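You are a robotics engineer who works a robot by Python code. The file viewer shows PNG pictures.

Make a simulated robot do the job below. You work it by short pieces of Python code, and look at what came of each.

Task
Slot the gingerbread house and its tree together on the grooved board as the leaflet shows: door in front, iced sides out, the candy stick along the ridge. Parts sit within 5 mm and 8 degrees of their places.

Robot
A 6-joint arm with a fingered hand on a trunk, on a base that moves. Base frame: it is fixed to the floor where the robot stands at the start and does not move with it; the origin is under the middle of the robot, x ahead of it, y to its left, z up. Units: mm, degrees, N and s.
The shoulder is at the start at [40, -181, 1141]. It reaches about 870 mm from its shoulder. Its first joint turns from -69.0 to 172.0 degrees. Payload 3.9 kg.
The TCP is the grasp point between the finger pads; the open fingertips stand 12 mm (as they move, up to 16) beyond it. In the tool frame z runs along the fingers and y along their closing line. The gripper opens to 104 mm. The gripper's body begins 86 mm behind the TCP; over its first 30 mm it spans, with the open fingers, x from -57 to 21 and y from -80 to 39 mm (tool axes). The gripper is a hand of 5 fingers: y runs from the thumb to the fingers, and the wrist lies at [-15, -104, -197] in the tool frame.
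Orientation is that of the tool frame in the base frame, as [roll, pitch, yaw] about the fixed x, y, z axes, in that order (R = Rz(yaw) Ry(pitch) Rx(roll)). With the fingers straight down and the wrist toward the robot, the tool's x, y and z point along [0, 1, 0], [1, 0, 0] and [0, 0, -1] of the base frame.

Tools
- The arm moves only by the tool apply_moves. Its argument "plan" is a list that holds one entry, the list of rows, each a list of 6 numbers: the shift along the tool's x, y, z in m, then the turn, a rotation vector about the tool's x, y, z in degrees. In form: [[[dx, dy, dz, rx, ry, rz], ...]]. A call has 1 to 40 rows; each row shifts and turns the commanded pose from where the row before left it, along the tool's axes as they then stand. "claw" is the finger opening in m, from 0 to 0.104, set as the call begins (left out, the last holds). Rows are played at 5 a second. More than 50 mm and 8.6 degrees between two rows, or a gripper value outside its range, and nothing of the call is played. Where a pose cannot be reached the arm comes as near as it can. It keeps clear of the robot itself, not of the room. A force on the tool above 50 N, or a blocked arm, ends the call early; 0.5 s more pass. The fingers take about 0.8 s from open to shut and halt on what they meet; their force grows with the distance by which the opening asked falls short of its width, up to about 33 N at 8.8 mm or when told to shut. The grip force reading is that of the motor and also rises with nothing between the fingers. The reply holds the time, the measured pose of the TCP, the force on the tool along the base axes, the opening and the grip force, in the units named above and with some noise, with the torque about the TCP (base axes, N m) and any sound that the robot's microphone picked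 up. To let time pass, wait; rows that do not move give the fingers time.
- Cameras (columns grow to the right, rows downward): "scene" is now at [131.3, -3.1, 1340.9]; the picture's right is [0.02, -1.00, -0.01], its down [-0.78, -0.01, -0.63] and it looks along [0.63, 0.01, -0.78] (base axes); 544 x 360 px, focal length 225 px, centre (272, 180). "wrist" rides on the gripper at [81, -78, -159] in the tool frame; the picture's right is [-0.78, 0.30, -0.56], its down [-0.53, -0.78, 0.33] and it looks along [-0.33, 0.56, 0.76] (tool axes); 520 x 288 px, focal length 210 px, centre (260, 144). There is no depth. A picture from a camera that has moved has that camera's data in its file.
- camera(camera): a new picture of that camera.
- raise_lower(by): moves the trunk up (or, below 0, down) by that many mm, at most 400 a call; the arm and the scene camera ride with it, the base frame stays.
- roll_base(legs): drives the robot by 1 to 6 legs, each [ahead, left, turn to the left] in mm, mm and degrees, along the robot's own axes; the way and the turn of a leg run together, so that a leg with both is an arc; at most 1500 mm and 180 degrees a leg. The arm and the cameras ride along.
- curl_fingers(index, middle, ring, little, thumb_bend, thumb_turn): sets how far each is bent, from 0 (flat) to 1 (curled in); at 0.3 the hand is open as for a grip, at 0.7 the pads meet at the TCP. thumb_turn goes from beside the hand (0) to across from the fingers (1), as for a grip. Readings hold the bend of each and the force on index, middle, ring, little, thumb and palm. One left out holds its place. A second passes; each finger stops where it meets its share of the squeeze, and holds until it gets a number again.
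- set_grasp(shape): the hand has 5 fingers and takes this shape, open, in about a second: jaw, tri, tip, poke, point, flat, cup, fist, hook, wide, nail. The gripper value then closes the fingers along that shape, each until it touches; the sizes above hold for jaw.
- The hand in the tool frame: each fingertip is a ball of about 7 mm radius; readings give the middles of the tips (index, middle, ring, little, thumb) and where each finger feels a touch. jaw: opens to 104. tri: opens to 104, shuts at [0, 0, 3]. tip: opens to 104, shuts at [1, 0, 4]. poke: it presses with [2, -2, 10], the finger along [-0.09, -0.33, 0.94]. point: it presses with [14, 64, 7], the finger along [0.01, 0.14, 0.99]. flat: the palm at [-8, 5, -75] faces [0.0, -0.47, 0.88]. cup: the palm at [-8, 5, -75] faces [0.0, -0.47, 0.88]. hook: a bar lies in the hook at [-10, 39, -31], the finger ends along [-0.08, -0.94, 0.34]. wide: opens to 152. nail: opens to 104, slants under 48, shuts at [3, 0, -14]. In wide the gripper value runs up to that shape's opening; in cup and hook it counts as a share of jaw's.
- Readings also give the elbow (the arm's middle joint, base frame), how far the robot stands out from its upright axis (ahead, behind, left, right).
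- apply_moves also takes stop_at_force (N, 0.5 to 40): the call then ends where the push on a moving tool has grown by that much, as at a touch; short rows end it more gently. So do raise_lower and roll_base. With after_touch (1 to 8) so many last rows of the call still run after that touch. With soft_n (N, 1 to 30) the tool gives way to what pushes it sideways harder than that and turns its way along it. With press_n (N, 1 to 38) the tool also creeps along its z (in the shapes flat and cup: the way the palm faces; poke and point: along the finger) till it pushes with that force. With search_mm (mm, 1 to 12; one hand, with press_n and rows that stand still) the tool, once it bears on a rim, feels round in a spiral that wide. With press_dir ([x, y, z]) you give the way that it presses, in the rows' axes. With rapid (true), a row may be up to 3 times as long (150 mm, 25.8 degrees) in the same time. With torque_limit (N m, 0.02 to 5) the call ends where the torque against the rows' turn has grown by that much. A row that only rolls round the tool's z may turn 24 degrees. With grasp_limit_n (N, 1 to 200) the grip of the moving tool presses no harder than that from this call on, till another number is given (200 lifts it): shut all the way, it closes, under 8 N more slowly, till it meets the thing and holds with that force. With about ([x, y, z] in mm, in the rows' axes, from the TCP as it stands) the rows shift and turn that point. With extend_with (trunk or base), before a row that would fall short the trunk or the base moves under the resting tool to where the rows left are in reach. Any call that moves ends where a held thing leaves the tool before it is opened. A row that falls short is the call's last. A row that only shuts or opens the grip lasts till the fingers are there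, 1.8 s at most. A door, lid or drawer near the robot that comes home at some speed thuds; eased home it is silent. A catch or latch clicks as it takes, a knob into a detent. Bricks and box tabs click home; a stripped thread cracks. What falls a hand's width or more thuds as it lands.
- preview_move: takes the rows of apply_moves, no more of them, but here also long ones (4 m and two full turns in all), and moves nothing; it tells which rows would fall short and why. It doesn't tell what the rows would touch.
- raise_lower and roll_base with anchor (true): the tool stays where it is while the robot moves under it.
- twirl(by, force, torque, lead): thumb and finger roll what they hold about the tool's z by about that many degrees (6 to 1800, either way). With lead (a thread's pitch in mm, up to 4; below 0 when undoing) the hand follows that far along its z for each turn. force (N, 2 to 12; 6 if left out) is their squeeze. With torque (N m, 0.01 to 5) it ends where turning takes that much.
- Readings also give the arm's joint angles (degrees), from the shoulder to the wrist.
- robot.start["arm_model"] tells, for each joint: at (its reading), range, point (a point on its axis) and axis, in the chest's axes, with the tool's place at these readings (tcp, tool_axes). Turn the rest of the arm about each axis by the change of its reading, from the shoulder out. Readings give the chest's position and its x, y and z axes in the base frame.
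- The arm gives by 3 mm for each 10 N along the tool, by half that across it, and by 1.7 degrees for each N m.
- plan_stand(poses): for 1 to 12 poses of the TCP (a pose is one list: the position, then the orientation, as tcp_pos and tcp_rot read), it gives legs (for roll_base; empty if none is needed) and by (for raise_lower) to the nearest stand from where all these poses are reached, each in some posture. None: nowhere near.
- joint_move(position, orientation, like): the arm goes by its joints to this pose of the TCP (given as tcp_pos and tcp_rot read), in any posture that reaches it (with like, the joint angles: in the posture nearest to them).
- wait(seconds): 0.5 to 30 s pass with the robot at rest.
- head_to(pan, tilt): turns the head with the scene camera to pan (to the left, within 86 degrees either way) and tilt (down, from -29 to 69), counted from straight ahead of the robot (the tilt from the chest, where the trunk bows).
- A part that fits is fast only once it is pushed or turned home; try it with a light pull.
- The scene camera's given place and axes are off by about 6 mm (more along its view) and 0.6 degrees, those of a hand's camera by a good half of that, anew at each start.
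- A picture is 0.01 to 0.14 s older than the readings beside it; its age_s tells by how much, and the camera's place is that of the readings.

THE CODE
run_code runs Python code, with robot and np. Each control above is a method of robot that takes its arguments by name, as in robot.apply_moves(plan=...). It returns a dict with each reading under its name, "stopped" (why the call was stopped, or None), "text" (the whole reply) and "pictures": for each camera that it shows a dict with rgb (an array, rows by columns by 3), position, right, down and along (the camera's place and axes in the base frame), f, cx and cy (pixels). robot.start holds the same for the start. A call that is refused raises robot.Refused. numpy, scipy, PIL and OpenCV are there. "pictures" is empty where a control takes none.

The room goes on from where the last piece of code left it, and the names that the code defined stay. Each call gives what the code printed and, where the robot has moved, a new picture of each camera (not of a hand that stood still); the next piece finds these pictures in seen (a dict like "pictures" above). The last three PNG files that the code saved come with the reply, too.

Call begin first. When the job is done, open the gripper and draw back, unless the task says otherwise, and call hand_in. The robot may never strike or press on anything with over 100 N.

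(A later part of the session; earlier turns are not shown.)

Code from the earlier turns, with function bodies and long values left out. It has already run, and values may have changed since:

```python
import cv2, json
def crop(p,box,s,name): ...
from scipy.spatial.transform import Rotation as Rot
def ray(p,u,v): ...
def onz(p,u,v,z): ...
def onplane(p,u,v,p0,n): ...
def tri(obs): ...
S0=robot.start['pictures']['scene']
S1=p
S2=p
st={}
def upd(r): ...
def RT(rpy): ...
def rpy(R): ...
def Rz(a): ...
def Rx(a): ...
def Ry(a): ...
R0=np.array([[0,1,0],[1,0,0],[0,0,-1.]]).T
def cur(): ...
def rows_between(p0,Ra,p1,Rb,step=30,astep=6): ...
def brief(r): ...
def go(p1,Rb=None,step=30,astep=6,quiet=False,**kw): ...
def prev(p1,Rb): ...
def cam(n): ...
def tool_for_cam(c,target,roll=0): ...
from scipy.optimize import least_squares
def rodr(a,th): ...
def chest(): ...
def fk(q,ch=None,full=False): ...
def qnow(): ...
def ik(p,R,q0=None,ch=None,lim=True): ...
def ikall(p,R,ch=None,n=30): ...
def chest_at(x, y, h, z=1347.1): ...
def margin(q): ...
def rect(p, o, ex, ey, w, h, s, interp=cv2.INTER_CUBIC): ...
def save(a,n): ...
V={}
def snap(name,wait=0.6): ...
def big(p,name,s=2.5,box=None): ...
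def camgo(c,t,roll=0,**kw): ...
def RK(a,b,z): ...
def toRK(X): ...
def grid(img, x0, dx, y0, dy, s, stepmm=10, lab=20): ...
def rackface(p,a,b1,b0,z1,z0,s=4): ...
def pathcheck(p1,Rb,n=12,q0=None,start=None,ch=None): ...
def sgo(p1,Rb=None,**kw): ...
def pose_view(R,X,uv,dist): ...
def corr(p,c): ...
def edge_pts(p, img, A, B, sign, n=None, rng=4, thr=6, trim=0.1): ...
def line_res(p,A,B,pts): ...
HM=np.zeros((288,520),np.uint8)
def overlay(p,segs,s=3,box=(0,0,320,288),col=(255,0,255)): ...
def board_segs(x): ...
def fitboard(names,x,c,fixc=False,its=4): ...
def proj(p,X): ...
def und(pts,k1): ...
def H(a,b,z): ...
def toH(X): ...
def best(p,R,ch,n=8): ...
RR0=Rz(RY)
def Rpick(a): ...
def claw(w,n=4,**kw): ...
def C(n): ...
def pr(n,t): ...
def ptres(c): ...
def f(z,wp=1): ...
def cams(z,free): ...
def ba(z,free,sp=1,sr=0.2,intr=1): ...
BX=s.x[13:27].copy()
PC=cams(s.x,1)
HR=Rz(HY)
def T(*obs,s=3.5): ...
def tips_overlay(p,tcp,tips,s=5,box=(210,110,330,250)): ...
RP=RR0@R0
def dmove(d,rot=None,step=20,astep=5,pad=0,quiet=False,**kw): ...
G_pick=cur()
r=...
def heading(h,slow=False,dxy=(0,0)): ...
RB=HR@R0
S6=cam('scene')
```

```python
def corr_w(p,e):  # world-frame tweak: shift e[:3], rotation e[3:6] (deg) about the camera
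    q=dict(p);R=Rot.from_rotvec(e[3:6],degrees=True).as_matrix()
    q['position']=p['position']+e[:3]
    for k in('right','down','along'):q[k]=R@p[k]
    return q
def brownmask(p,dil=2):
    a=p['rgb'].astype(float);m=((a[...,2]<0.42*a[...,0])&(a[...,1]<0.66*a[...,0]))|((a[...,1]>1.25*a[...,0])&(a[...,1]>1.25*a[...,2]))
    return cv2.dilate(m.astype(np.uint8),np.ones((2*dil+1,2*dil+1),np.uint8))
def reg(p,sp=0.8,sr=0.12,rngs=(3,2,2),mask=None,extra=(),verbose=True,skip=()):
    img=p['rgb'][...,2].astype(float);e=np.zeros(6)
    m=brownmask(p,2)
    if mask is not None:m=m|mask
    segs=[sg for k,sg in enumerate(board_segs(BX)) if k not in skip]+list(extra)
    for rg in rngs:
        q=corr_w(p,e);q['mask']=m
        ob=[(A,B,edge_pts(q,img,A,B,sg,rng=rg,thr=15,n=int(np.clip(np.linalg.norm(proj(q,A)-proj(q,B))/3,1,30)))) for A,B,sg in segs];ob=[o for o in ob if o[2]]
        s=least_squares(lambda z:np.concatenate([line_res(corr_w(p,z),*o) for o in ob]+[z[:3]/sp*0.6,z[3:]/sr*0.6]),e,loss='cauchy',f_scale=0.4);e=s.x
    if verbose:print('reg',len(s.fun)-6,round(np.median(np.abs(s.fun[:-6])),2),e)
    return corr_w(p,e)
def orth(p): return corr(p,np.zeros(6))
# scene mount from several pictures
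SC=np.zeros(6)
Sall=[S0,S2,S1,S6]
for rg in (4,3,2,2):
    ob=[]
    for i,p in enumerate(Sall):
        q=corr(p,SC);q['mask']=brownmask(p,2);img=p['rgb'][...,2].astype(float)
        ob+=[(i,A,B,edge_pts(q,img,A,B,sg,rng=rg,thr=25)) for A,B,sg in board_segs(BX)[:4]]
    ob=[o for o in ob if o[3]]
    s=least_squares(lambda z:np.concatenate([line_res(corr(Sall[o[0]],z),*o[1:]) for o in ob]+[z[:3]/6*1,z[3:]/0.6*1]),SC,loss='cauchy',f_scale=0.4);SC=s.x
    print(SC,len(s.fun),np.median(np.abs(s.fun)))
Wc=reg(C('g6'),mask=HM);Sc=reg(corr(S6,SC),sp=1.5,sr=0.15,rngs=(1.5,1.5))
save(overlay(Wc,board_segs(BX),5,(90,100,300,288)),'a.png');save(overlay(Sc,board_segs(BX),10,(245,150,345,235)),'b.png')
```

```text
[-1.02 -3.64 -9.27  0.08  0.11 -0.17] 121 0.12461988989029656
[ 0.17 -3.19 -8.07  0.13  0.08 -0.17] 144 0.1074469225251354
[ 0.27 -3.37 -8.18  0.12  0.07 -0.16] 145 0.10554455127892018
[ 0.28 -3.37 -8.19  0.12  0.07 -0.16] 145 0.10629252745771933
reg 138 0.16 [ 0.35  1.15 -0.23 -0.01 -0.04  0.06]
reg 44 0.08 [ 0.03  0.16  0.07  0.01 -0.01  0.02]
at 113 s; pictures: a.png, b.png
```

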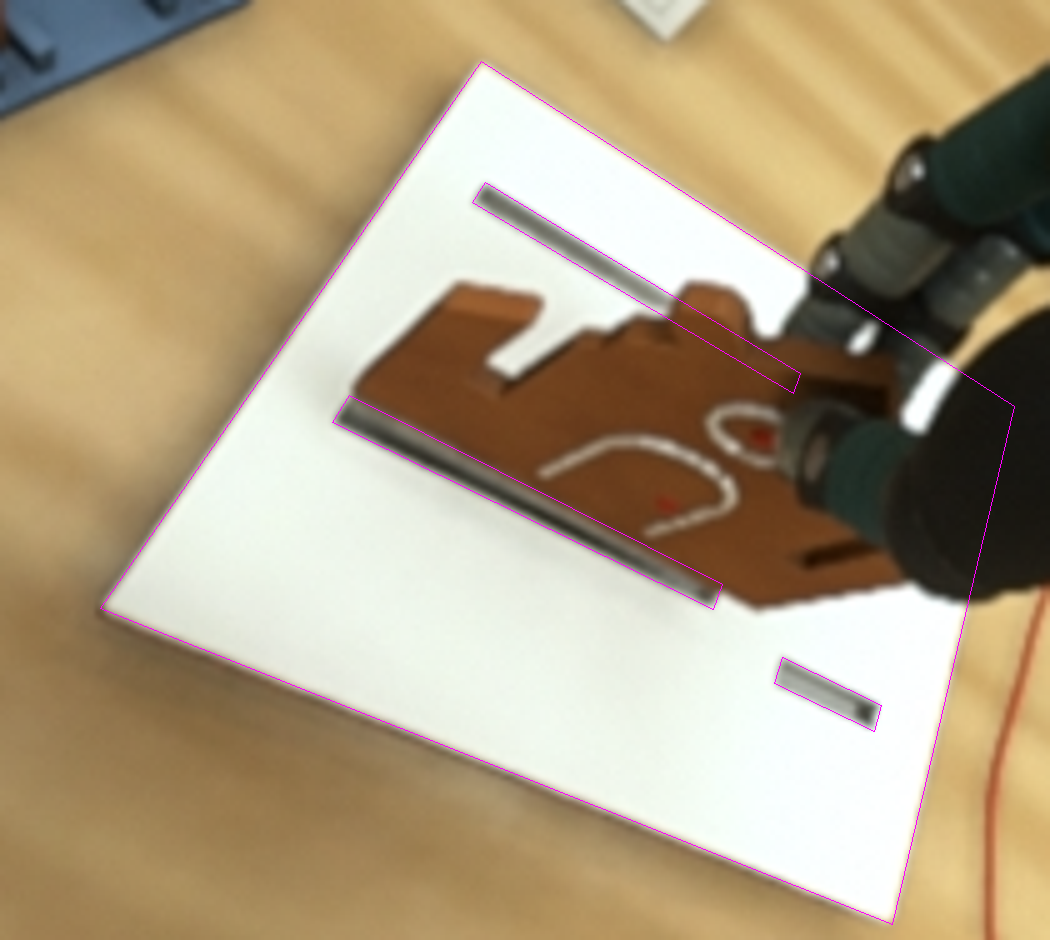

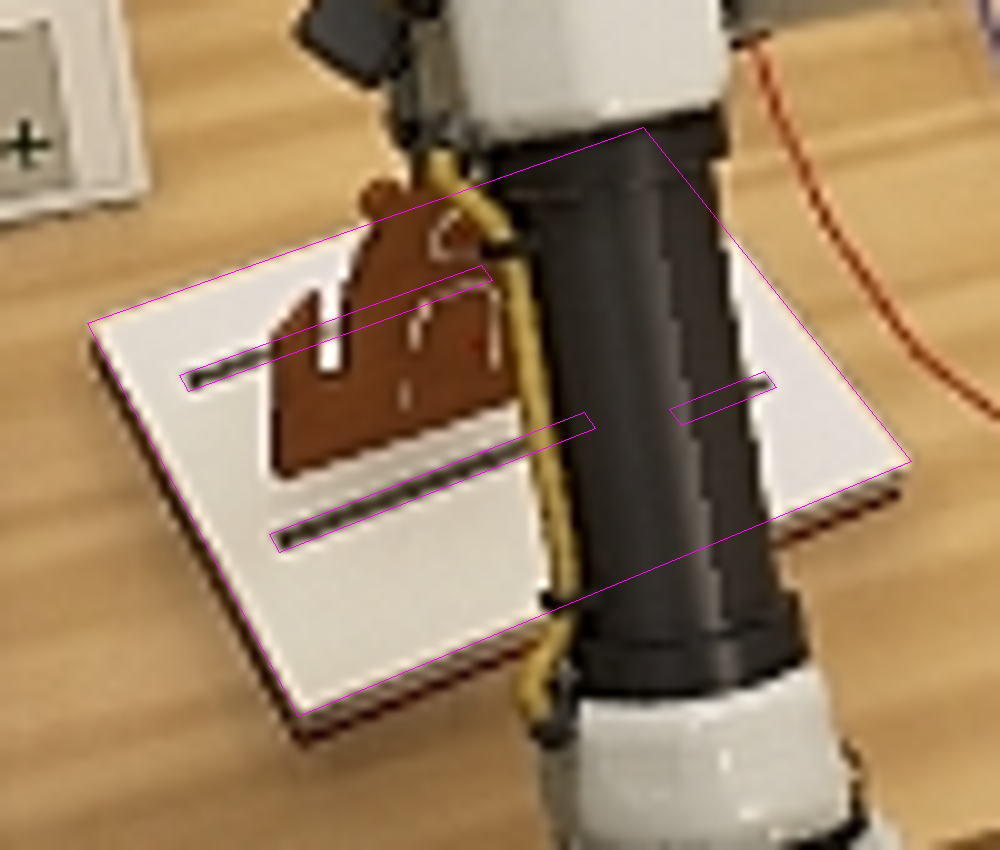

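```python
def prism(poly,t,pose,holes=()):
    o,R=pose;out=[]
    for pl in [poly]+list(holes):
        pl=np.array(pl,float)
        F=np.c_[np.full(len(pl),-t/2),pl]@R.T+o;B=np.c_[np.full(len(pl),t/2),pl]@R.T+o
        out.append((F,B))
    return out
def prism_edges(poly,t,pose,holes=()):
    E=[]
    for F,B in prism(poly,t,pose,holes):
        n=len(F)
        for i in range(n): E+=[(F[i],F[(i+1)%n]),(B[i],B[(i+1)%n]),(F[i],B[i])]
    return E
def sil_mask(p,poly,t,pose,holes=(),s=4):
    h,w=p['rgb'].shape[:2];pr_=prism(poly,t,pose,holes)
    I=lambda X:np.round((proj(p,X)*s-0.5)*16).astype(np.int32)
    m=np.zeros((h*s,w*s),np.uint8)
    for k in (0,1): cv2.fillPoly(m,[I(x[k]) for x in pr_],1,shift=4)
    for F,B in pr_:
        n=len(F)
        for i in range(n): cv2.fillPoly(m,[I(np.array([F[i],F[(i+1)%n],B[(i+1)%n],B[i]]))],1,shift=4)
    return m
def sil_obs(p,poly,t,pose,holes=(),rng=2,thr=12,ch=2,sp=2.0,sign=1):
    m=sil_mask(p,poly,t,pose,holes);img=p['feat'] if 'feat' in p else p['rgb'][...,ch].astype(float);ob=[]
    def inside(u):
        i,j=int(u[1]*4),int(u[0]*4)
        return m[i,j] if 0<=i<m.shape[0] and 0<=j<m.shape[1] else 1
    for k,(A,B) in enumerate(prism_edges(poly,t,pose,holes)):
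        a,b=proj(p,A),proj(p,B);L=np.linalg.norm(b-a)
        if L<2.5:continue
        d=(b-a)/L;nn=np.array([-d[1],d[0]]);n=max(1,int((L-2.4)/sp));pts=[]
        for tt in (np.linspace(1.2/L+0.02,0.98-1.2/L,n) if n>1 else [0.5]):
            X=A+(B-A)*tt;c_=proj(p,X)
            for sg in(1,-1):
                if inside(c_-sg*0.5*nn) and not any(inside(c_+sg*o*nn) for o in(0.4,1.2,2.2)):
                    pts+=edge_pts(p,img,X-(B-A)/L*1.5,X+(B-A)/L*1.5,sg*sign,n=1,rng=rng,thr=thr)
        if pts:ob.append((k,np.array(pts)))
    return ob
def posed(pose,e):
    o,R=pose;return o+R@e[:3],R@Rot.from_rotvec(e[3:6],degrees=True).as_matrix()
def fitpart(views,model,pose,par=(),psig=(),sig=(3,3,3,3,3,3),rngs=(3,2,1.5),bias=None,thr=12,extra=None):
    z=np.r_[np.zeros(6),par];z0=z.copy();sg=np.r_[sig,psig]
    for rg in rngs:
        poly,t,holes=model(z[6:])
        ob=[sil_obs(p,poly,t,posed(pose,z),holes,rng=rg,thr=thr) for p in views]
        def f(z):
            poly,t,holes=model(z[6:]);E=prism_edges(poly,t,posed(pose,z),holes)
            return np.concatenate([line_res(p,*E[k],pts) for p,o in zip(views,ob) for k,pts in o]+[(z-z0)/sg*0.5]+([extra(posed(pose,z))] if extra else []))
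        s=least_squares(f,z,loss='cauchy',f_scale=0.5);z=s.x
    print('fit n',[sum(len(x[1]) for x in o) for o in ob],'med',round(np.median(np.abs(s.fun)),2),z)
    try:print('  sd',np.sqrt(np.diag(np.linalg.inv(s.jac.T@s.jac)))*0.5)
    except Exception:pass
    return posed(pose,z),z[6:]
def show(p,model,par,pose,box,s=6,extra=()):
    poly,t,holes=model(par);pr_=prism(poly,t,pose,holes)
    k=0 if (p['position']-pose[0])@pose[1][:,0]<0 else 1
    near=[(x[k][i],x[k][(i+1)%len(x[k])]) for x in pr_ for i in range(len(x[k]))]
    im=overlay(p,near+list(extra),s,box,(0,255,0))
    m=sil_mask(p,poly,t,pose,holes,s=s)[box[1]*s:box[3]*s,box[0]*s:box[2]*s]
    e=m-cv2.erode(m,np.ones((3,3),np.uint8),borderValue=1);im[e>0]=(255,0,255)
    return im
def gable(q):
    W,Ht,sc,sw,sb,t0,t1,th,k=q
    u=np.array([1,-k])/np.hypot(1,k);n=np.array([k,1])/np.hypot(1,k)
    h=[u*t0,u*t0+n*(th-2.5),u*(t0+2.5)+n*th,u*(t1-2.5)+n*th,u*t1+n*(th-2.5),u*t1,(sc-sw/2-3.5,-k*(sc-sw/2-3.5)),(sc-sw/2-3.5,-k*sc-1),(sc-sw/2,-k*sc-6),(sc-sw/2,-sb),(sc+sw/2,-sb),(sc+sw/2,-k*(sc+sw/2)),(W,-k*W),(W,-Ht)]
    h=[np.array(x,float) for x in h]
    return [np.zeros(2)]+h+[x*[-1,1] for x in h[::-1]],7.0,()
GP=np.array([63.5,136,43.7,9,91,25.5,38.5,13,1.0])
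pt,Rt=cur()
pose=(pt+[0,0,13.5],HR.copy())
Wc['mask']=HM.copy();cv2.circle(Wc['mask'],(262,160),22,1,-1)
m=np.zeros((360,544),np.uint8);m[:,295:]=1;m[:172,286:]=1;Sc['mask']=m
pose1,GP1=fitpart([Wc,Sc],gable,pose,GP,[1,4,1,1,3,.3,.3,.3,0.01],sig=(2,2,2,3,3,2),rngs=(4,3,2,1.5))
print(toH(pose1[0]),rpy(HR.T@pose1[1]),toH(pose1[0]+pose1[1]@[0,0,-GP1[1]]))
save(show(Wc,gable,GP1,pose1,(140,130,300,240),7),'a.png');save(show(Sc,gable,GP1,pose1,(255,155,315,215),14),'b.png')
```

```text
fit n [89, 19] med 0.08 [  1.98  -1.72   0.64   2.03   3.21  -0.85  63.65 132.63  44.05  10.15  92.21  25.46  38.48  13.22   1.  ]
  sd [1.34 0.64 1.85 0.41 0.64 0.23 0.53 2.07 0.4  0.31 1.37 0.29 0.28 0.55 0.01]
[-38.01  -0.55 178.31] [ 2.01  3.22 -0.79] [-45.39   4.2   45.97]
at 113 s; pictures: a.png, b.png
```

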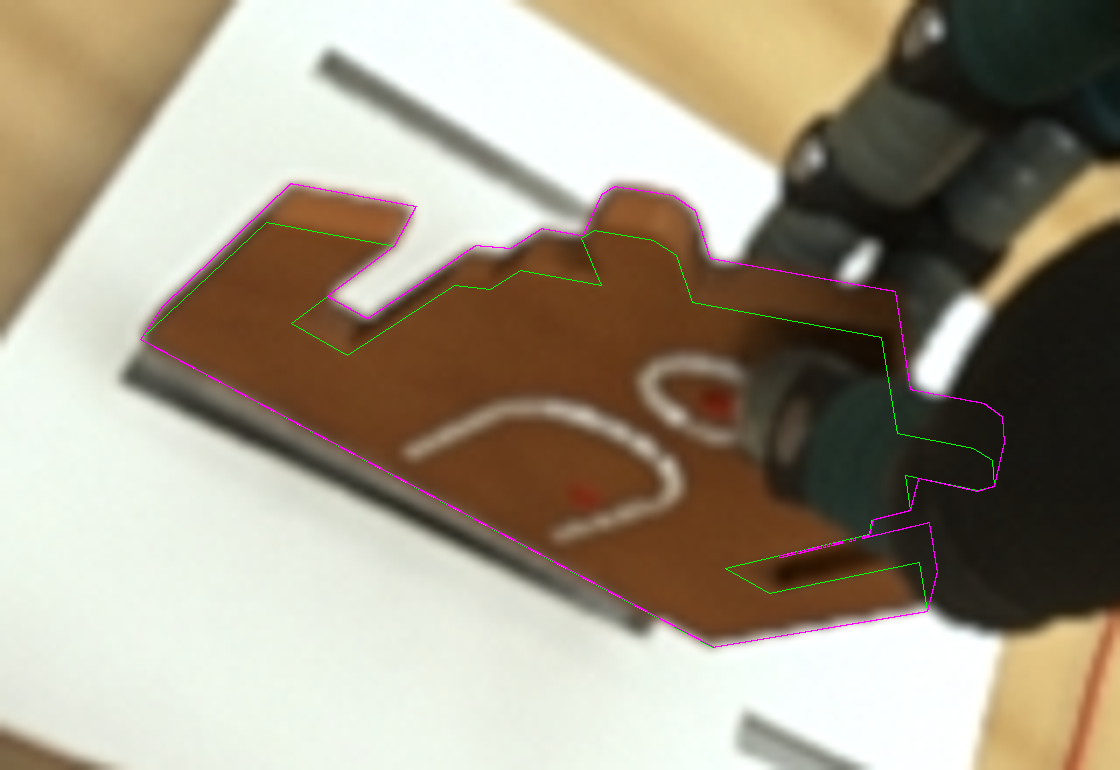

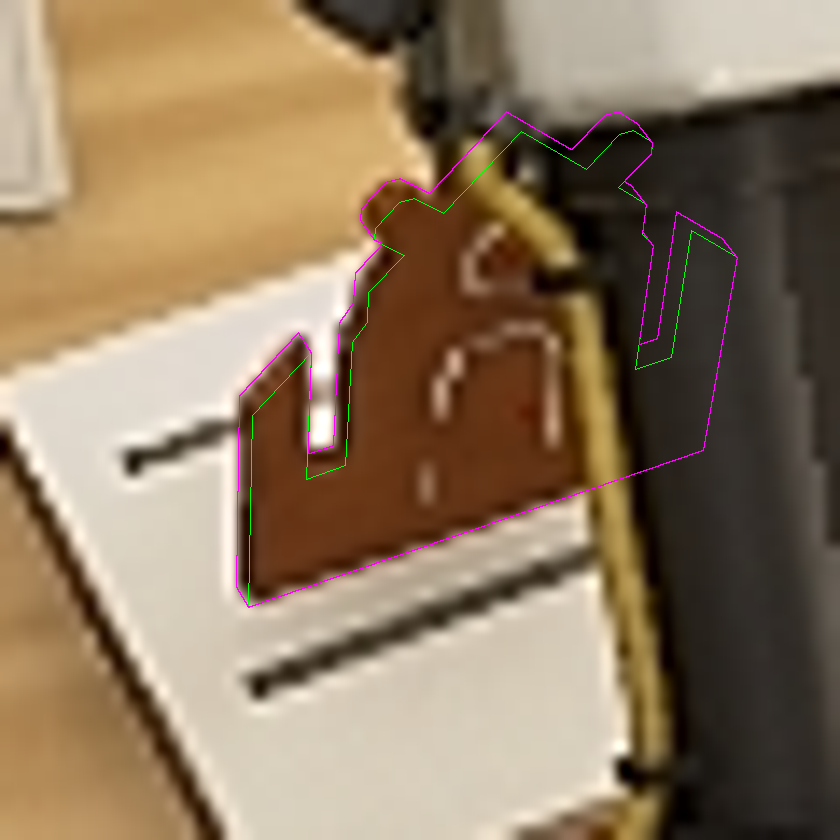

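```python
def gable(q):
    W,Ht,sc,sw,sb,t0,t1,th,k,t=q
    u=np.array([1,-k])/np.hypot(1,k);n=np.array([k,1])/np.hypot(1,k)
    h=[u*t0,u*t0+n*(th-2.5),u*(t0+2.5)+n*th,u*(t1-2.5)+n*th,u*t1+n*(th-2.5),u*t1,(sc-sw/2-3.5,-k*(sc-sw/2-3.5)),(sc-sw/2-3.5,-k*sc-1),(sc-sw/2,-k*sc-6),(sc-sw/2,-sb),(sc+sw/2,-sb),(sc+sw/2,-k*(sc+sw/2)),(W,-k*W),(W,-Ht)]
    h=[np.array(x,float) for x in h]
    return [np.zeros(2)]+h+[x*[-1,1] for x in h[::-1]],t,()
def occl(p,parts,base=None):
    m=(HM.copy() if base is None else base.copy())
    for poly,t,pose in parts:
        mm=sil_mask(p,poly,t,pose,s=1);m|=cv2.dilate(mm,np.ones((5,5),np.uint8))
    return m
def box_poly(w,h): return [(w/2,0),(w/2,-h),(-w/2,-h),(-w/2,0)]
roofsR=[(box_poly(122,100),7,(RK(695.5,256,964),RR0)),(box_poly(122,100),7,(RK(695.5,403,964),RR0)),(box_poly(330,30),22,(RK(746,330,878),RR0))]
vs=[]
for n in ('r2','r3','r4','r1'):
    p=dict(PC[n]);p['mask']=occl(p,roofsR);vs.append(p)
GP=np.array([63.5,133,44,9.5,92,25.5,38.5,13,1.0,6.5])
poseR,GP=fitpart(vs,gable,(RK(747,256,999.5),RR0),GP,[1,.1,1,1,3,1,1,1,0.03,1],sig=(2,2,2,.2,1,1),rngs=(3,2,1.5,1.5))
print(toRK(poseR[0]),rpy(RR0.T@poseR[1]))
save(np.hstack([show(vs[1],gable,GP,poseR,(80,50,220,140),5),show(vs[0],gable,GP,poseR,(170,100,270,190),5)]),'a.png')
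poseS,GPs=fitpart([vs[0],vs[3],vs[2]],gable,(RK(746,403.5,999.5),RR0),GP,[.01]*10,sig=(2,2,2,.2,1,1),rngs=(3,2,1.5,1.5))
print(toRK(poseS[0]),rpy(RR0.T@poseS[1]))
pose1,GP1=fitpart([Wc,Sc],gable,pose1,GP,[.3,4,.2,.5,.5,.3,.3,.3,0.005,.2],sig=(3,3,3,5,5,3),rngs=(2,1.5,1.5))
print(toH(pose1[0]),rpy(HR.T@pose1[1]),toH(pose1[0]+pose1[1]@[0,0,-GP1[1]]),toH(pt))
print('in hand at pick',G_pick[1].T@(poseR[0]-G_pick[0]),' now',Rt.T@(pose1[0]-pt))
```

```text
fit n [40, 102, 97, 4] med 0.13 [ -0.93  -0.44   1.23   0.03   1.19  -0.21  63.18 133.    43.84   9.37  89.5   25.89  38.38  13.97   0.99   6.05]
  sd [0.56 0.14 0.37 0.15 0.78 0.4  0.24 0.1  0.11 0.17 2.15 0.26 0.28 0.21 0.01 0.43]
[ 746.07  255.56 1000.73] [ 0.02  1.19 -0.21]
fit n [68, 58, 68] med 0.15 [ -1.24  -0.79   2.49   0.02   0.41  -0.03  63.18 133.    43.84   9.37  89.5   25.89  38.38  13.97   0.99   6.05]
  sd [0.23 0.16 0.31 0.14 0.24 0.13 0.01 0.01 0.01 0.01 0.01 0.01 0.01 0.01 0.01 0.01]
[ 744.76  402.71 1001.99] [ 0.02  0.41 -0.03]
fit n [85, 18] med 0.08 [  0.33  -0.12   0.06   0.41   0.41   0.13  63.25 132.38  43.88   9.8   89.68  25.79  38.32  13.98   0.99   6.01]
  sd [1.19 0.64 1.67 0.37 0.49 0.22 0.26 1.62 0.18 0.34 0.56 0.32 0.29 0.28 0.   0.21]
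[-37.68  -0.68 178.35] [ 2.43  3.62 -0.64] [-45.97   5.03  46.36] [-39.99   1.16 164.17]
in hand at pick [  0.52  -1.96 -14.23]  now [ -1.88   2.34 -14.17]
at 113 s; pictures: a.png
```

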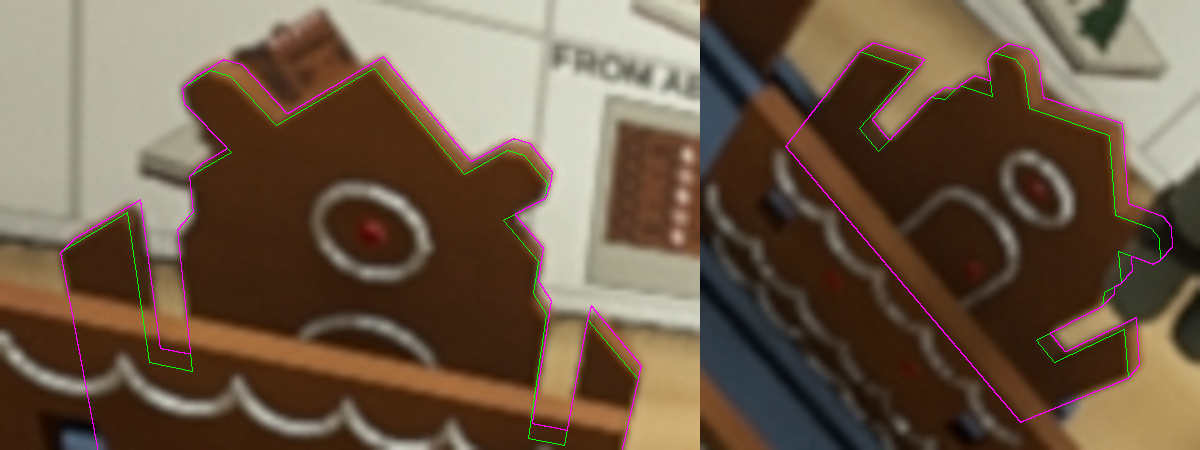

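```python
def carry(pose,target,**kw):
    p0,Ra=cur();D=target[1]@pose[1].T
    p1=target[0]+D@(p0-pose[0])
    kw.setdefault('step',8);kw.setdefault('astep',2)
    return go(p1,D@Ra,**kw)
def inhand(pose):
    p0,Ra=cur();return Ra.T@(pose[0]-p0),Ra.T@pose[1]
def fromhand(g):
    p0,Ra=cur();return p0+Ra@g[0],Ra@g[1]
def hpose(pose): return toH(pose[0]),rpy(HR.T@pose[1])
GP=GP1.copy();GH=GP[1]
def look(name,wait=0.8,hm=None):
    snap(name,wait);Sx=cam('scene');V[name+'s']=Sx
    Wc=reg(C(name),mask=HM);Sc=reg(corr(Sx,SC),sp=1.5,sr=0.15,rngs=(1.5,1.5))
    Wc['mask']=HM.copy();cv2.circle(Wc['mask'],(262,160),22,1,-1)
    a=Sx['rgb'].astype(float)
    gray=((a.max(2)-a.min(2))<0.3*a.max(2)+8)&(a.max(2)<110)
    yel=(a[...,1]>0.72*a[...,0])&(a[...,2]<0.42*a[...,0])
    m=cv2.morphologyEx(gray.astype(np.uint8),cv2.MORPH_OPEN,np.ones((4,4),np.uint8))
    Sc['mask']=cv2.dilate(m,np.ones((11,11),np.uint8))
    return Wc,Sc
def boxaround(p,X,hw,hh):
    u=proj(p,X).astype(int);h,w=p['rgb'].shape[:2]
    a=int(np.clip(u[0]-hw,0,w-2*hw));b=int(np.clip(u[1]-hh,0,h-2*hh));return (a,b,a+2*hw,b+2*hh)
g=inhand(pose1)
carry(pose1,(H(-40.2,0,GH+12),HR))
Wc,Sc=look('g7')
pose1,_=fitpart([Wc,Sc],gable,fromhand(g),GP,[.1,1.5]+[.01]*8,sig=(2,2,1.5,3,3,2),rngs=(2,1.5,1.5))
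print(hpose(pose1),'foot',toH(pose1[0]+pose1[1]@[0,0,-_[1]]),'tcp',toH(cur()[0]))
save(show(Wc,gable,GP,pose1,(130,130,300,250),7,board_segs(BX)),'a.png');save(show(Sc,gable,GP,pose1,boxaround(Sc,H(-40,20,40),35,30),14),'b.png')
```

```text
t 114.8 pos [703.9, -127.5, 1012.5] rot [176.3, 2.7, 100.4] F [-0.1, -0.9, -0.9] M [-0.02, -0.01, -0.01] w 4.2 gf 12.1 ff [4.6, 4.5, 0.0, 0.1, 9.1, 0.1] stop None
   > touch: [[7.5, 3.9, 2.5], [-9.2, 4.3, 4.0], -, -, [-0.9, -3.1, 3.1]]
   > joints allow a turn about the tool's z of: [10.0, -80.0]
reg 140 0.13 [-0.44  0.22  0.38 -0.04 -0.02  0.08]
reg 33 0.07 [ 0.08  0.11  0.03  0.01 -0.01  0.01]
fit n [89, 16] med 0.07 [ -0.98   0.38  -0.29   0.88  -0.42   0.02  63.24 144.85  43.88   9.8   89.68  25.79  38.32  13.98   1.     6.01]
  sd [0.91 0.5  1.26 0.29 0.42 0.19 0.1  2.09 0.01 0.01 0.01 0.01 0.01 0.01 0.01 0.01]
(array([-41.59,  -0.48, 143.95]), array([ 0.73, -0.32,  0.09])) foot [-40.79   1.36  -0.89] tcp [-42.07   0.32 129.87]
at 116 s; pictures: scene, wrist, a.png, b.png
```

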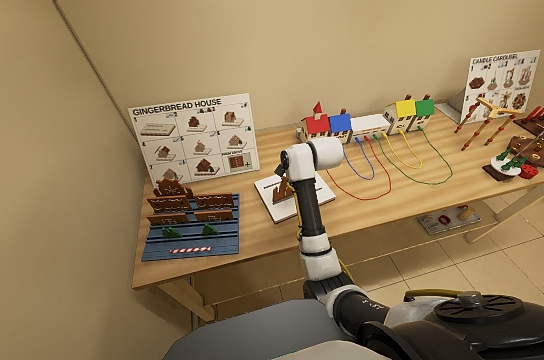

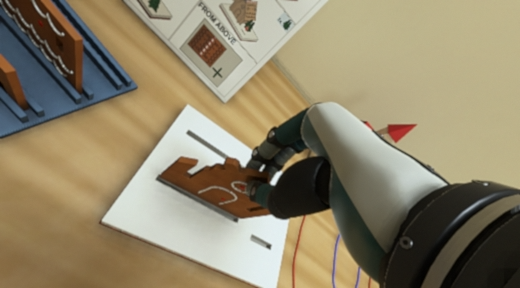

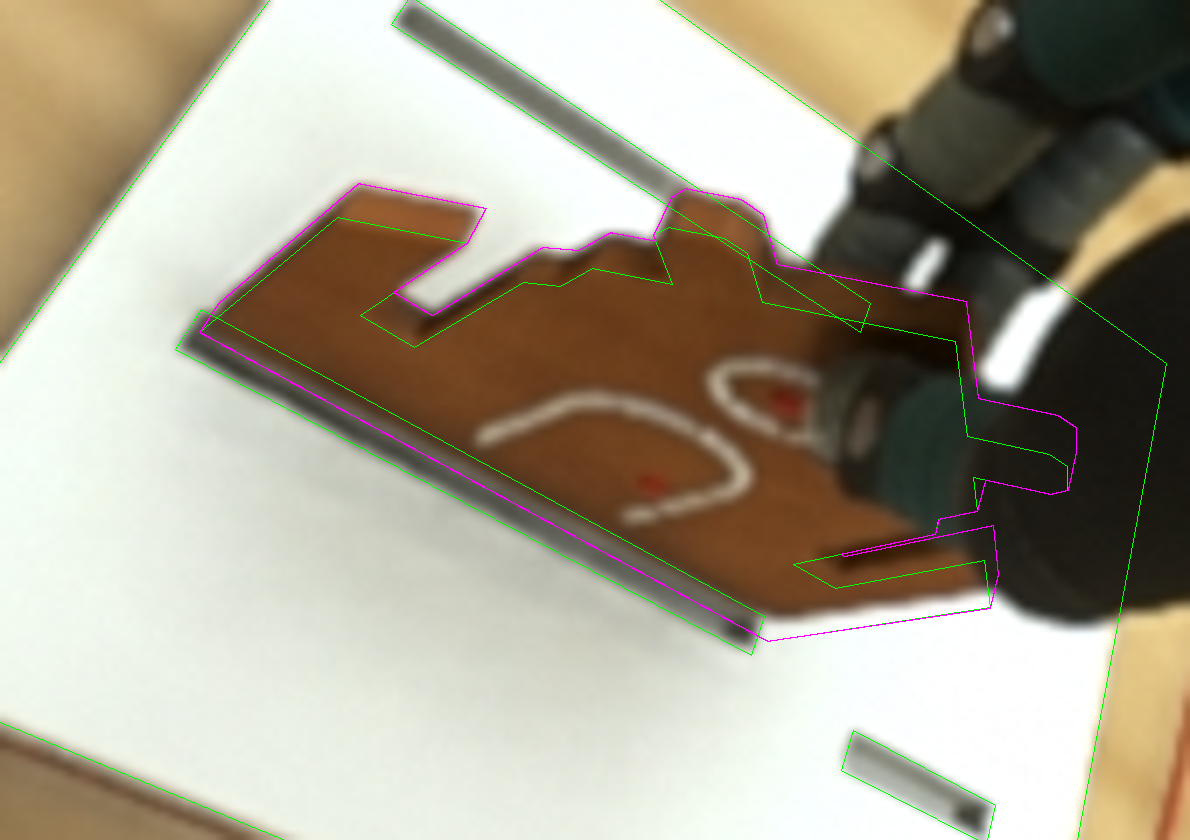

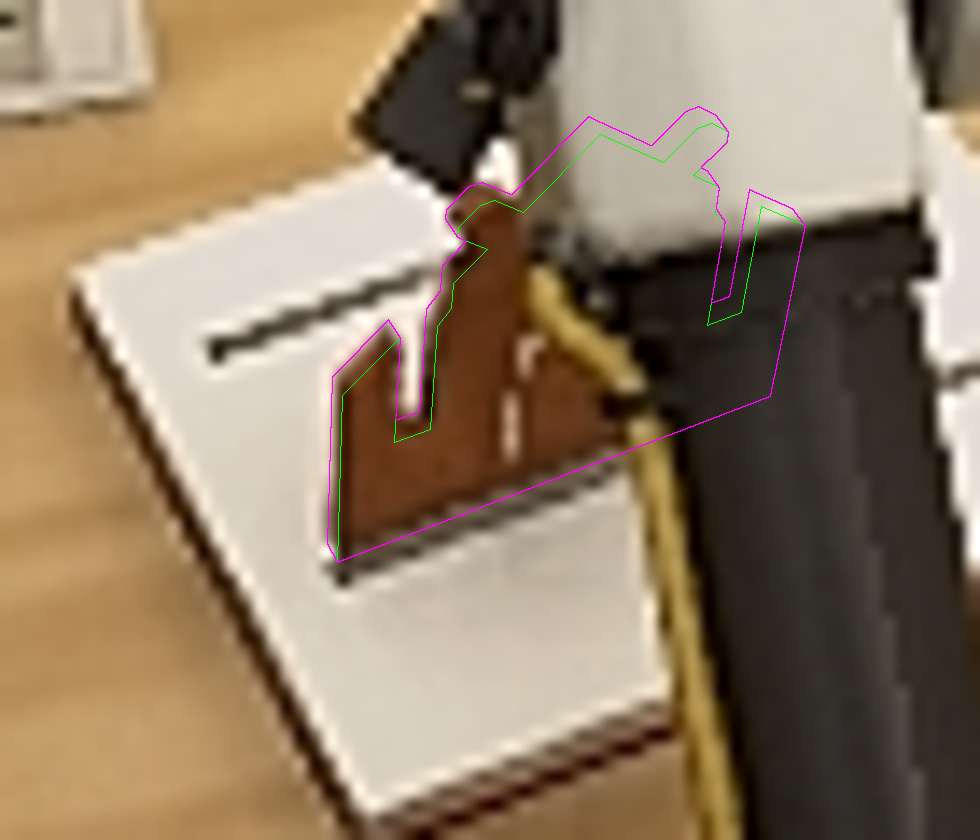

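```python
def feat(p):
    a=p['rgb'].astype(float);p['feat']=a[...,2]-0.3*a[...,0];return p
feat(Wc);feat(Sc)
pose1,_=fitpart([Wc,Sc],gable,fromhand(g),GP,[.01]*10,sig=(2,2,1.5,3,3,2),rngs=(5,4,3,2,1.5))
print(hpose(pose1),'foot',toH(pose1[0]+pose1[1]@[0,0,-_[1]]),'tcp',toH(cur()[0]))
save(show(Wc,gable,GP,pose1,(130,130,300,250),7,board_segs(BX)),'a.png');save(show(Sc,gable,GP,pose1,boxaround(Sc,H(-40,20,40),35,30),14),'b.png')
```

```text
fit n [91, 17] med 0.1 [  4.14  -1.67  -9.04   2.16   2.32   0.49  63.25 132.38  43.88   9.8   89.68  25.79  38.32  13.98   0.94   6.01]
  sd [1.31 0.76 1.97 0.4  0.36 0.21 0.01 0.01 0.01 0.01 0.01 0.01 0.01 0.01 0.02 0.01]
(array([-36.49,  -2.55, 135.2 ]), array([2.02, 2.41, 0.59])) foot [-42.11   2.06   3.02] tcp [-42.07   0.32 129.87]
at 116 s; pictures: a.png, b.png
```

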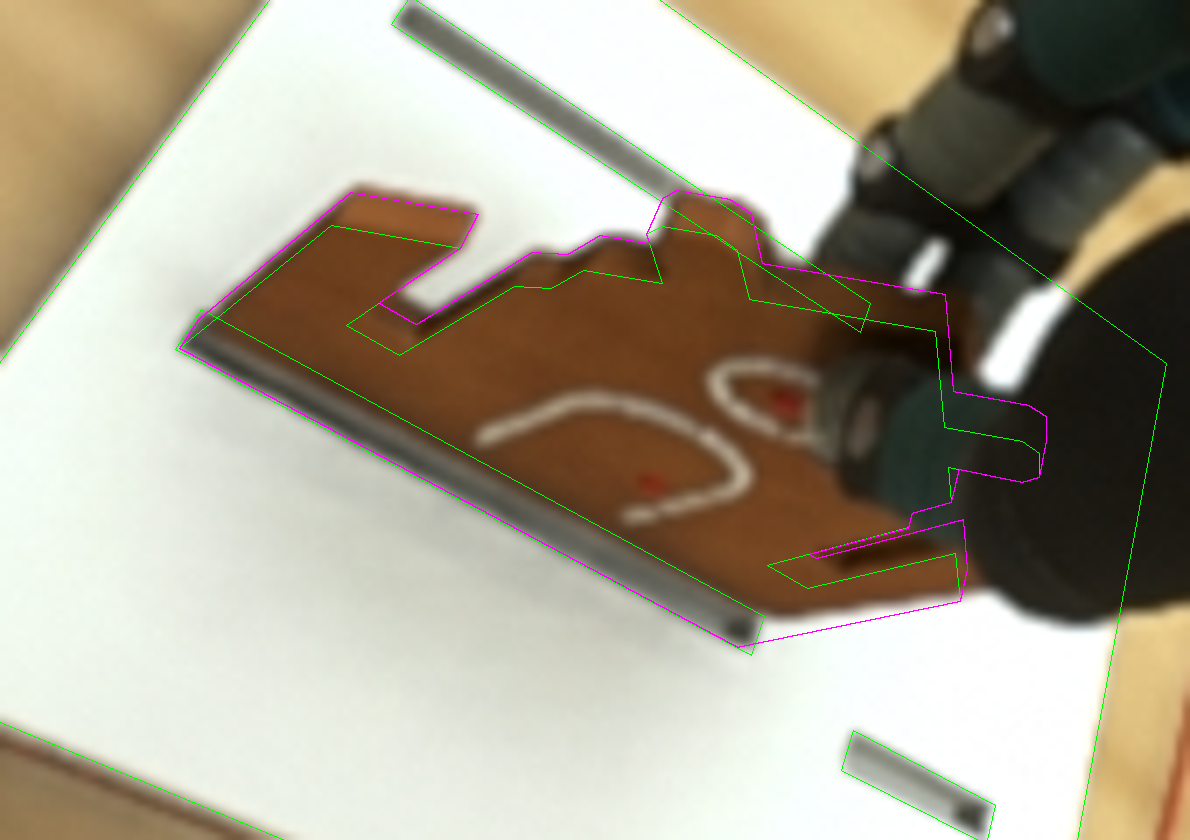

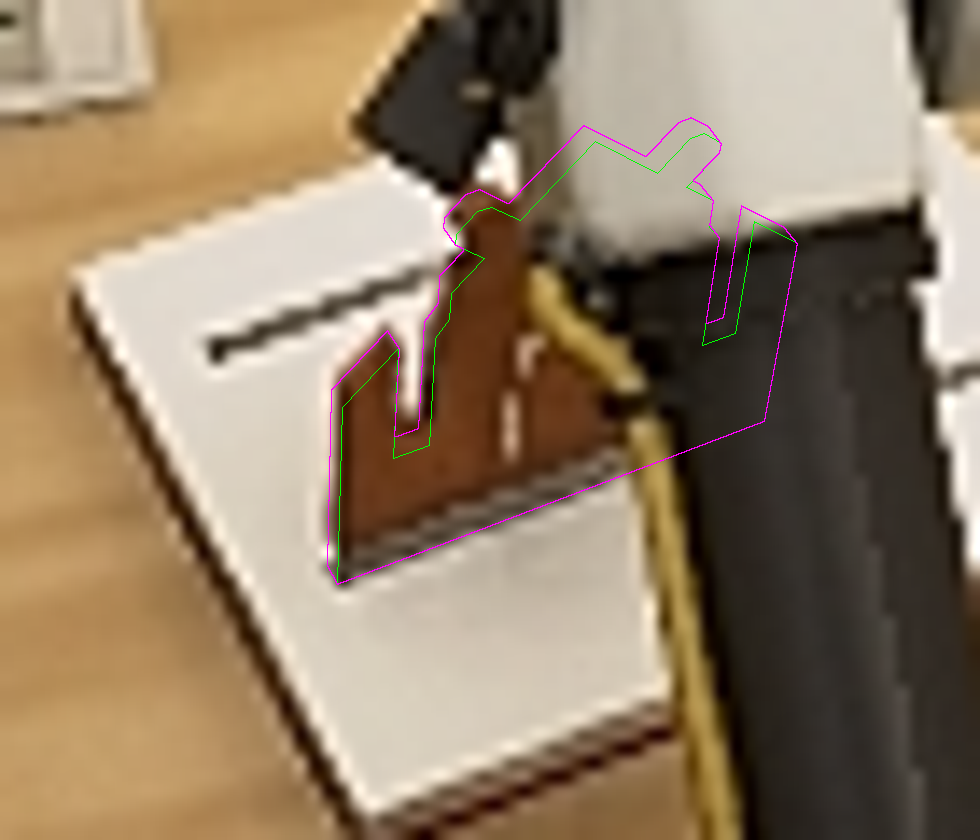

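```python
def two(p,green=False):
    a=p['rgb'].astype(float)
    wood=((a[...,0]-a[...,2]>55)&(a[...,1]>0.72*a[...,0])&(a[...,1]<0.95*a[...,0])&(a[...,0]>120)).astype(np.uint8)
    wood=cv2.dilate(cv2.morphologyEx(wood,cv2.MORPH_OPEN,np.ones((3,3),np.uint8)),np.ones((7,7),np.uint8))
    q1=dict(p);q2=dict(p);m=p.get('mask',np.zeros_like(wood))
    if green:
        q1['feat']=(0.5*a[...,0]+0.5*a[...,2]-0.92*a[...,1])*2;q1['mask']=m;return [q1]
    q1['feat']=a[...,2]-0.85*a[...,0];q1['mask']=m|wood
    q2['feat']=1.6*(a[...,1]-0.56*a[...,0]);q2['mask']=m|(1-wood)
    return [q1,q2]
pose1,_=fitpart(two(Wc)+two(Sc),gable,fromhand(g),GP,[.01]*8+[.0001,.01],sig=(2,2,1.5,3,3,2),rngs=(5,4,3,2,1.5))
print(hpose(pose1),'foot',toH(pose1[0]+pose1[1]@[0,0,-_[1]]),'tcp',toH(cur()[0]))
save(show(Wc,gable,GP,pose1,(130,130,300,250),7,board_segs(BX)),'a.png');save(show(Sc,gable,GP,pose1,boxaround(Sc,H(-40,20,40),35,30),14),'b.png')
```

```text
fit n [85, 0, 13, 1] med 0.07 [ -1.46   0.49   0.33   0.42  -1.76   1.35  63.25 132.38  43.88   9.8   89.68  25.79  38.32  13.98   0.99   6.01]
  sd [0.84 0.59 1.25 0.32 0.21 0.21 0.01 0.01 0.01 0.01 0.01 0.01 0.01 0.01 0.   0.01]
(array([-42.08,  -0.37, 144.57]), array([ 0.26, -1.65,  1.41])) foot [-38.27   0.32  12.24] tcp [-42.07   0.32 129.87]
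at 116 s; pictures: a.png, b.png
```

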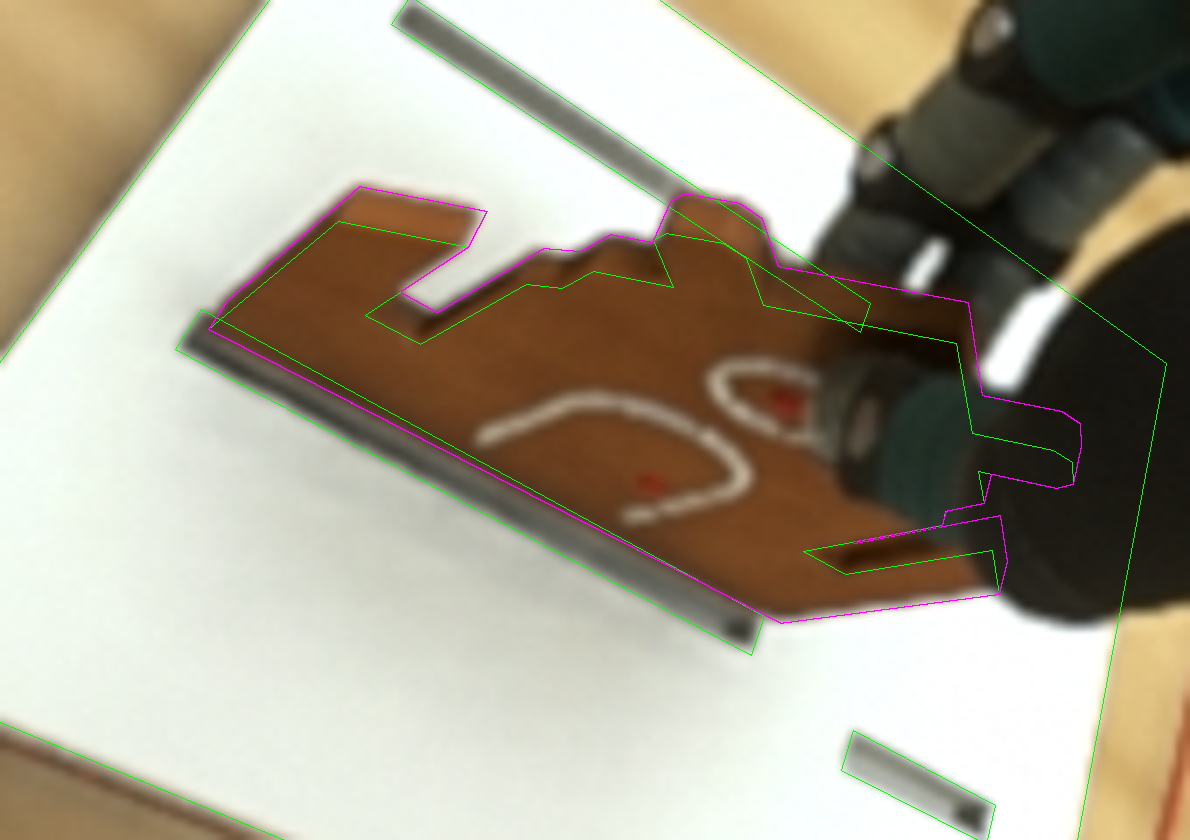

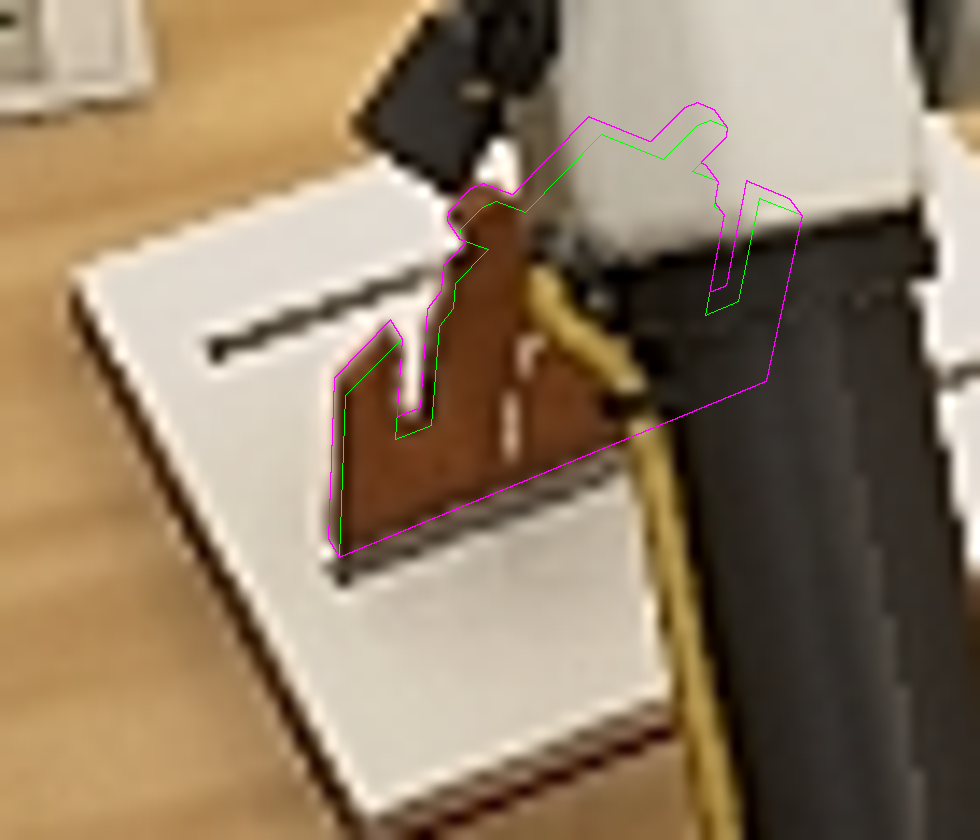

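```python
FIX=[.01]*8+[.0001,.01]
def gcheck(name,g,rngs=(4,3,2,1.5),usescene=True):
    Wc,Sc=look(name)
    pose,_=fitpart(two(Wc)+(two(Sc) if usescene else []),gable,fromhand(g),GP,FIX,sig=(1.5,1.5,1,3,3,2),rngs=rngs)
    print(hpose(pose),'foot',toH(pose[0]+pose[1]@[0,0,-GH]),'tcp',toH(cur()[0]),st['fingertips'])
    save(show(Wc,gable,GP,pose,boxaround(Wc,pose[0]-[0,0,60],85,60),6,board_segs(BX)),'a.png');save(show(Sc,gable,GP,pose,boxaround(Sc,pose[0]-[0,0,70],35,30),10),'b.png')
    return pose
g=inhand(pose1)
carry(pose1,(H(-40.2,0,GH+4),HR),step=3,astep=1)
pose1=gcheck('g8',g)
```

```text
t 116.6 pos [706.3, -128.4, 1005.8] rot [178.0, 3.0, 99.5] F [0.2, 0.4, -1.0] M [0.01, -0.02, 0.01] w 4.3 gf 12.4 ff [4.7, 4.6, 0.1, 0.1, 9.3, 0.0] stop None
   > touch: [[8.7, 4.6, 3.2], [-9.1, 4.1, 4.3], -, -, [-0.1, -3.6, 2.8]]
   > joints allow a turn about the tool's z of: [10.0, -80.0]
reg 140 0.13 [ 0.05  1.11 -0.49 -0.   -0.01  0.02]
reg 36 0.09 [ 0.11  0.12  0.03  0.01 -0.01  0.02]
fit n [85, 0, 13, 1] med 0.11 [  0.16   0.86  -0.25   0.32   1.01   0.21  63.25 132.38  43.88   9.8   89.68  25.79  38.32  13.98   0.99   6.01]
  sd [0.61 0.54 0.93 0.32 0.18 0.21 0.01 0.01 0.01 0.01 0.01 0.01 0.01 0.01 0.   0.01]
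(array([-39.15,  -0.39, 138.12]), array([0.4 , 0.96, 0.54])) foot [-41.36   0.53   5.76] tcp [-39.7   -0.62 123.67] [[7.5, 7.7, 2.5], [-8.9, 9.6, 4.2], [-24.6, -3.3, -65.2], [-37.4, -4.7, -72.1], [-1.1, -9.1, 3.2]]
at 117 s; pictures: scene, wrist, a.png, b.png
```

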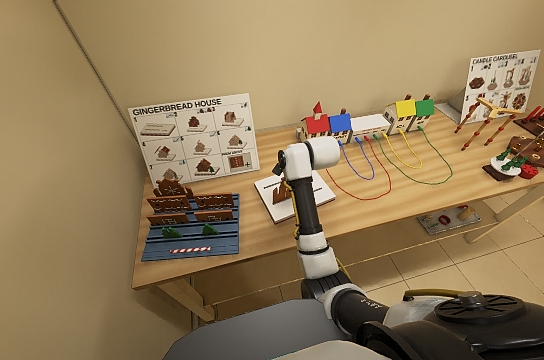

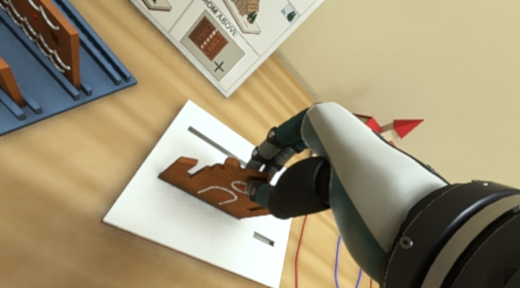

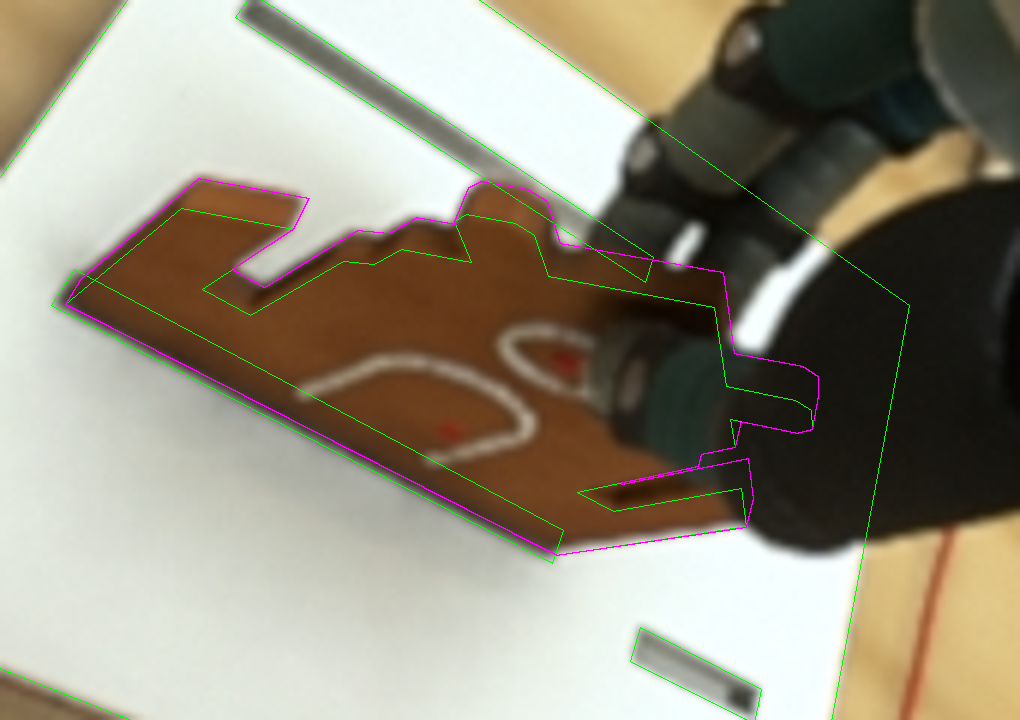

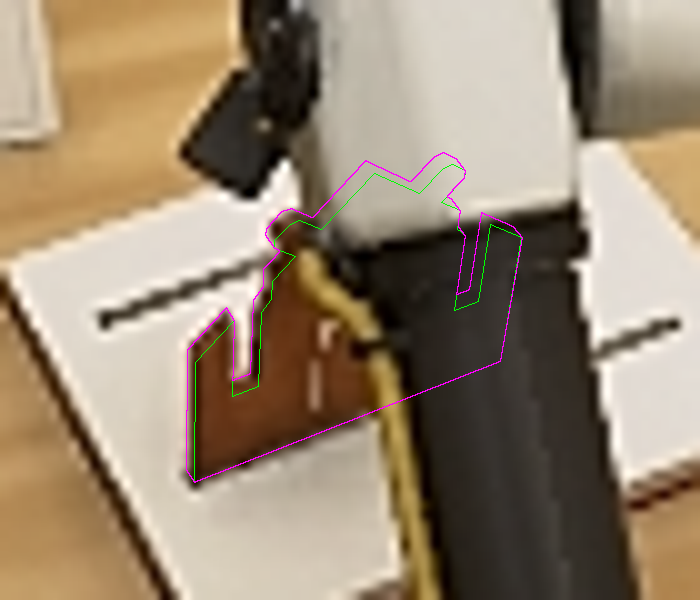

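```python
g=inhand(pose1)
dmove(HR@[1.1,-0.3,0],rot=Rz(-0.4),pad=2,quiet=True)
r=dmove([0,0,-24],step=1.5,stop_at_force=2.5)
print('foot',toH(fromhand(g)[0]-[0,0,GH]))
pose1=gcheck('g9',g)
```

```text
t 119.6 pos [707.6, -127.8, 1002.1] rot [178.1, 3.0, 99.0] F [-0.9, 0.0, -0.4] M [0.03, -0.01, 0.01] w 4.2 gf 11.6 ff [4.1, 5.2, 0.0, 0.0, 9.5, 0.0] stop stopped in row 5: the force on the tool changed by as much as was asked; the commanded pose now lies on the row's line, as far along as the tool got
   > touch: [[7.9, 4.4, 3.3], [-9.3, 3.5, 4.6], -, -, [0.6, -2.9, 3.0]]
   > joints allow a turn about the tool's z of: [10.0, -80.0]
   > stopped in row 5: the force on the tool changed by as much as was asked; the commanded pose now lies on the row's line, as far along as the tool got
foot [-37.87  -0.21   1.94]
reg 144 0.09 [ 0.07  0.35 -0.   -0.02 -0.01  0.06]
reg 34 0.1 [ 0.2   0.12  0.02  0.01 -0.02  0.03]
fit n [84, 0, 15, 0] med 0.14 [  0.27  -0.2   -0.03  -0.22  -0.75  -2.17  63.25 132.38  43.88   9.8   89.68  25.79  38.32  13.98   0.99   6.01]
  sd [0.62 0.51 0.88 0.29 0.2  0.21 0.01 0.01 0.01 0.01 0.01 0.01 0.01 0.01 0.   0.01]
(array([-37.69,  -0.39, 134.28]), array([ 0.16,  0.31, -2.14])) foot [-38.4    0.02   1.9 ] tcp [-38.54  -0.42 119.87] [[8.0, 9.4, 3.6], [-8.9, 8.3, 4.4], [-24.6, -3.3, -65.2], [-37.4, -4.7, -72.1], [0.4, -9.0, 2.5]]
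at 120 s; pictures: scene, wrist, a.png, b.png
```

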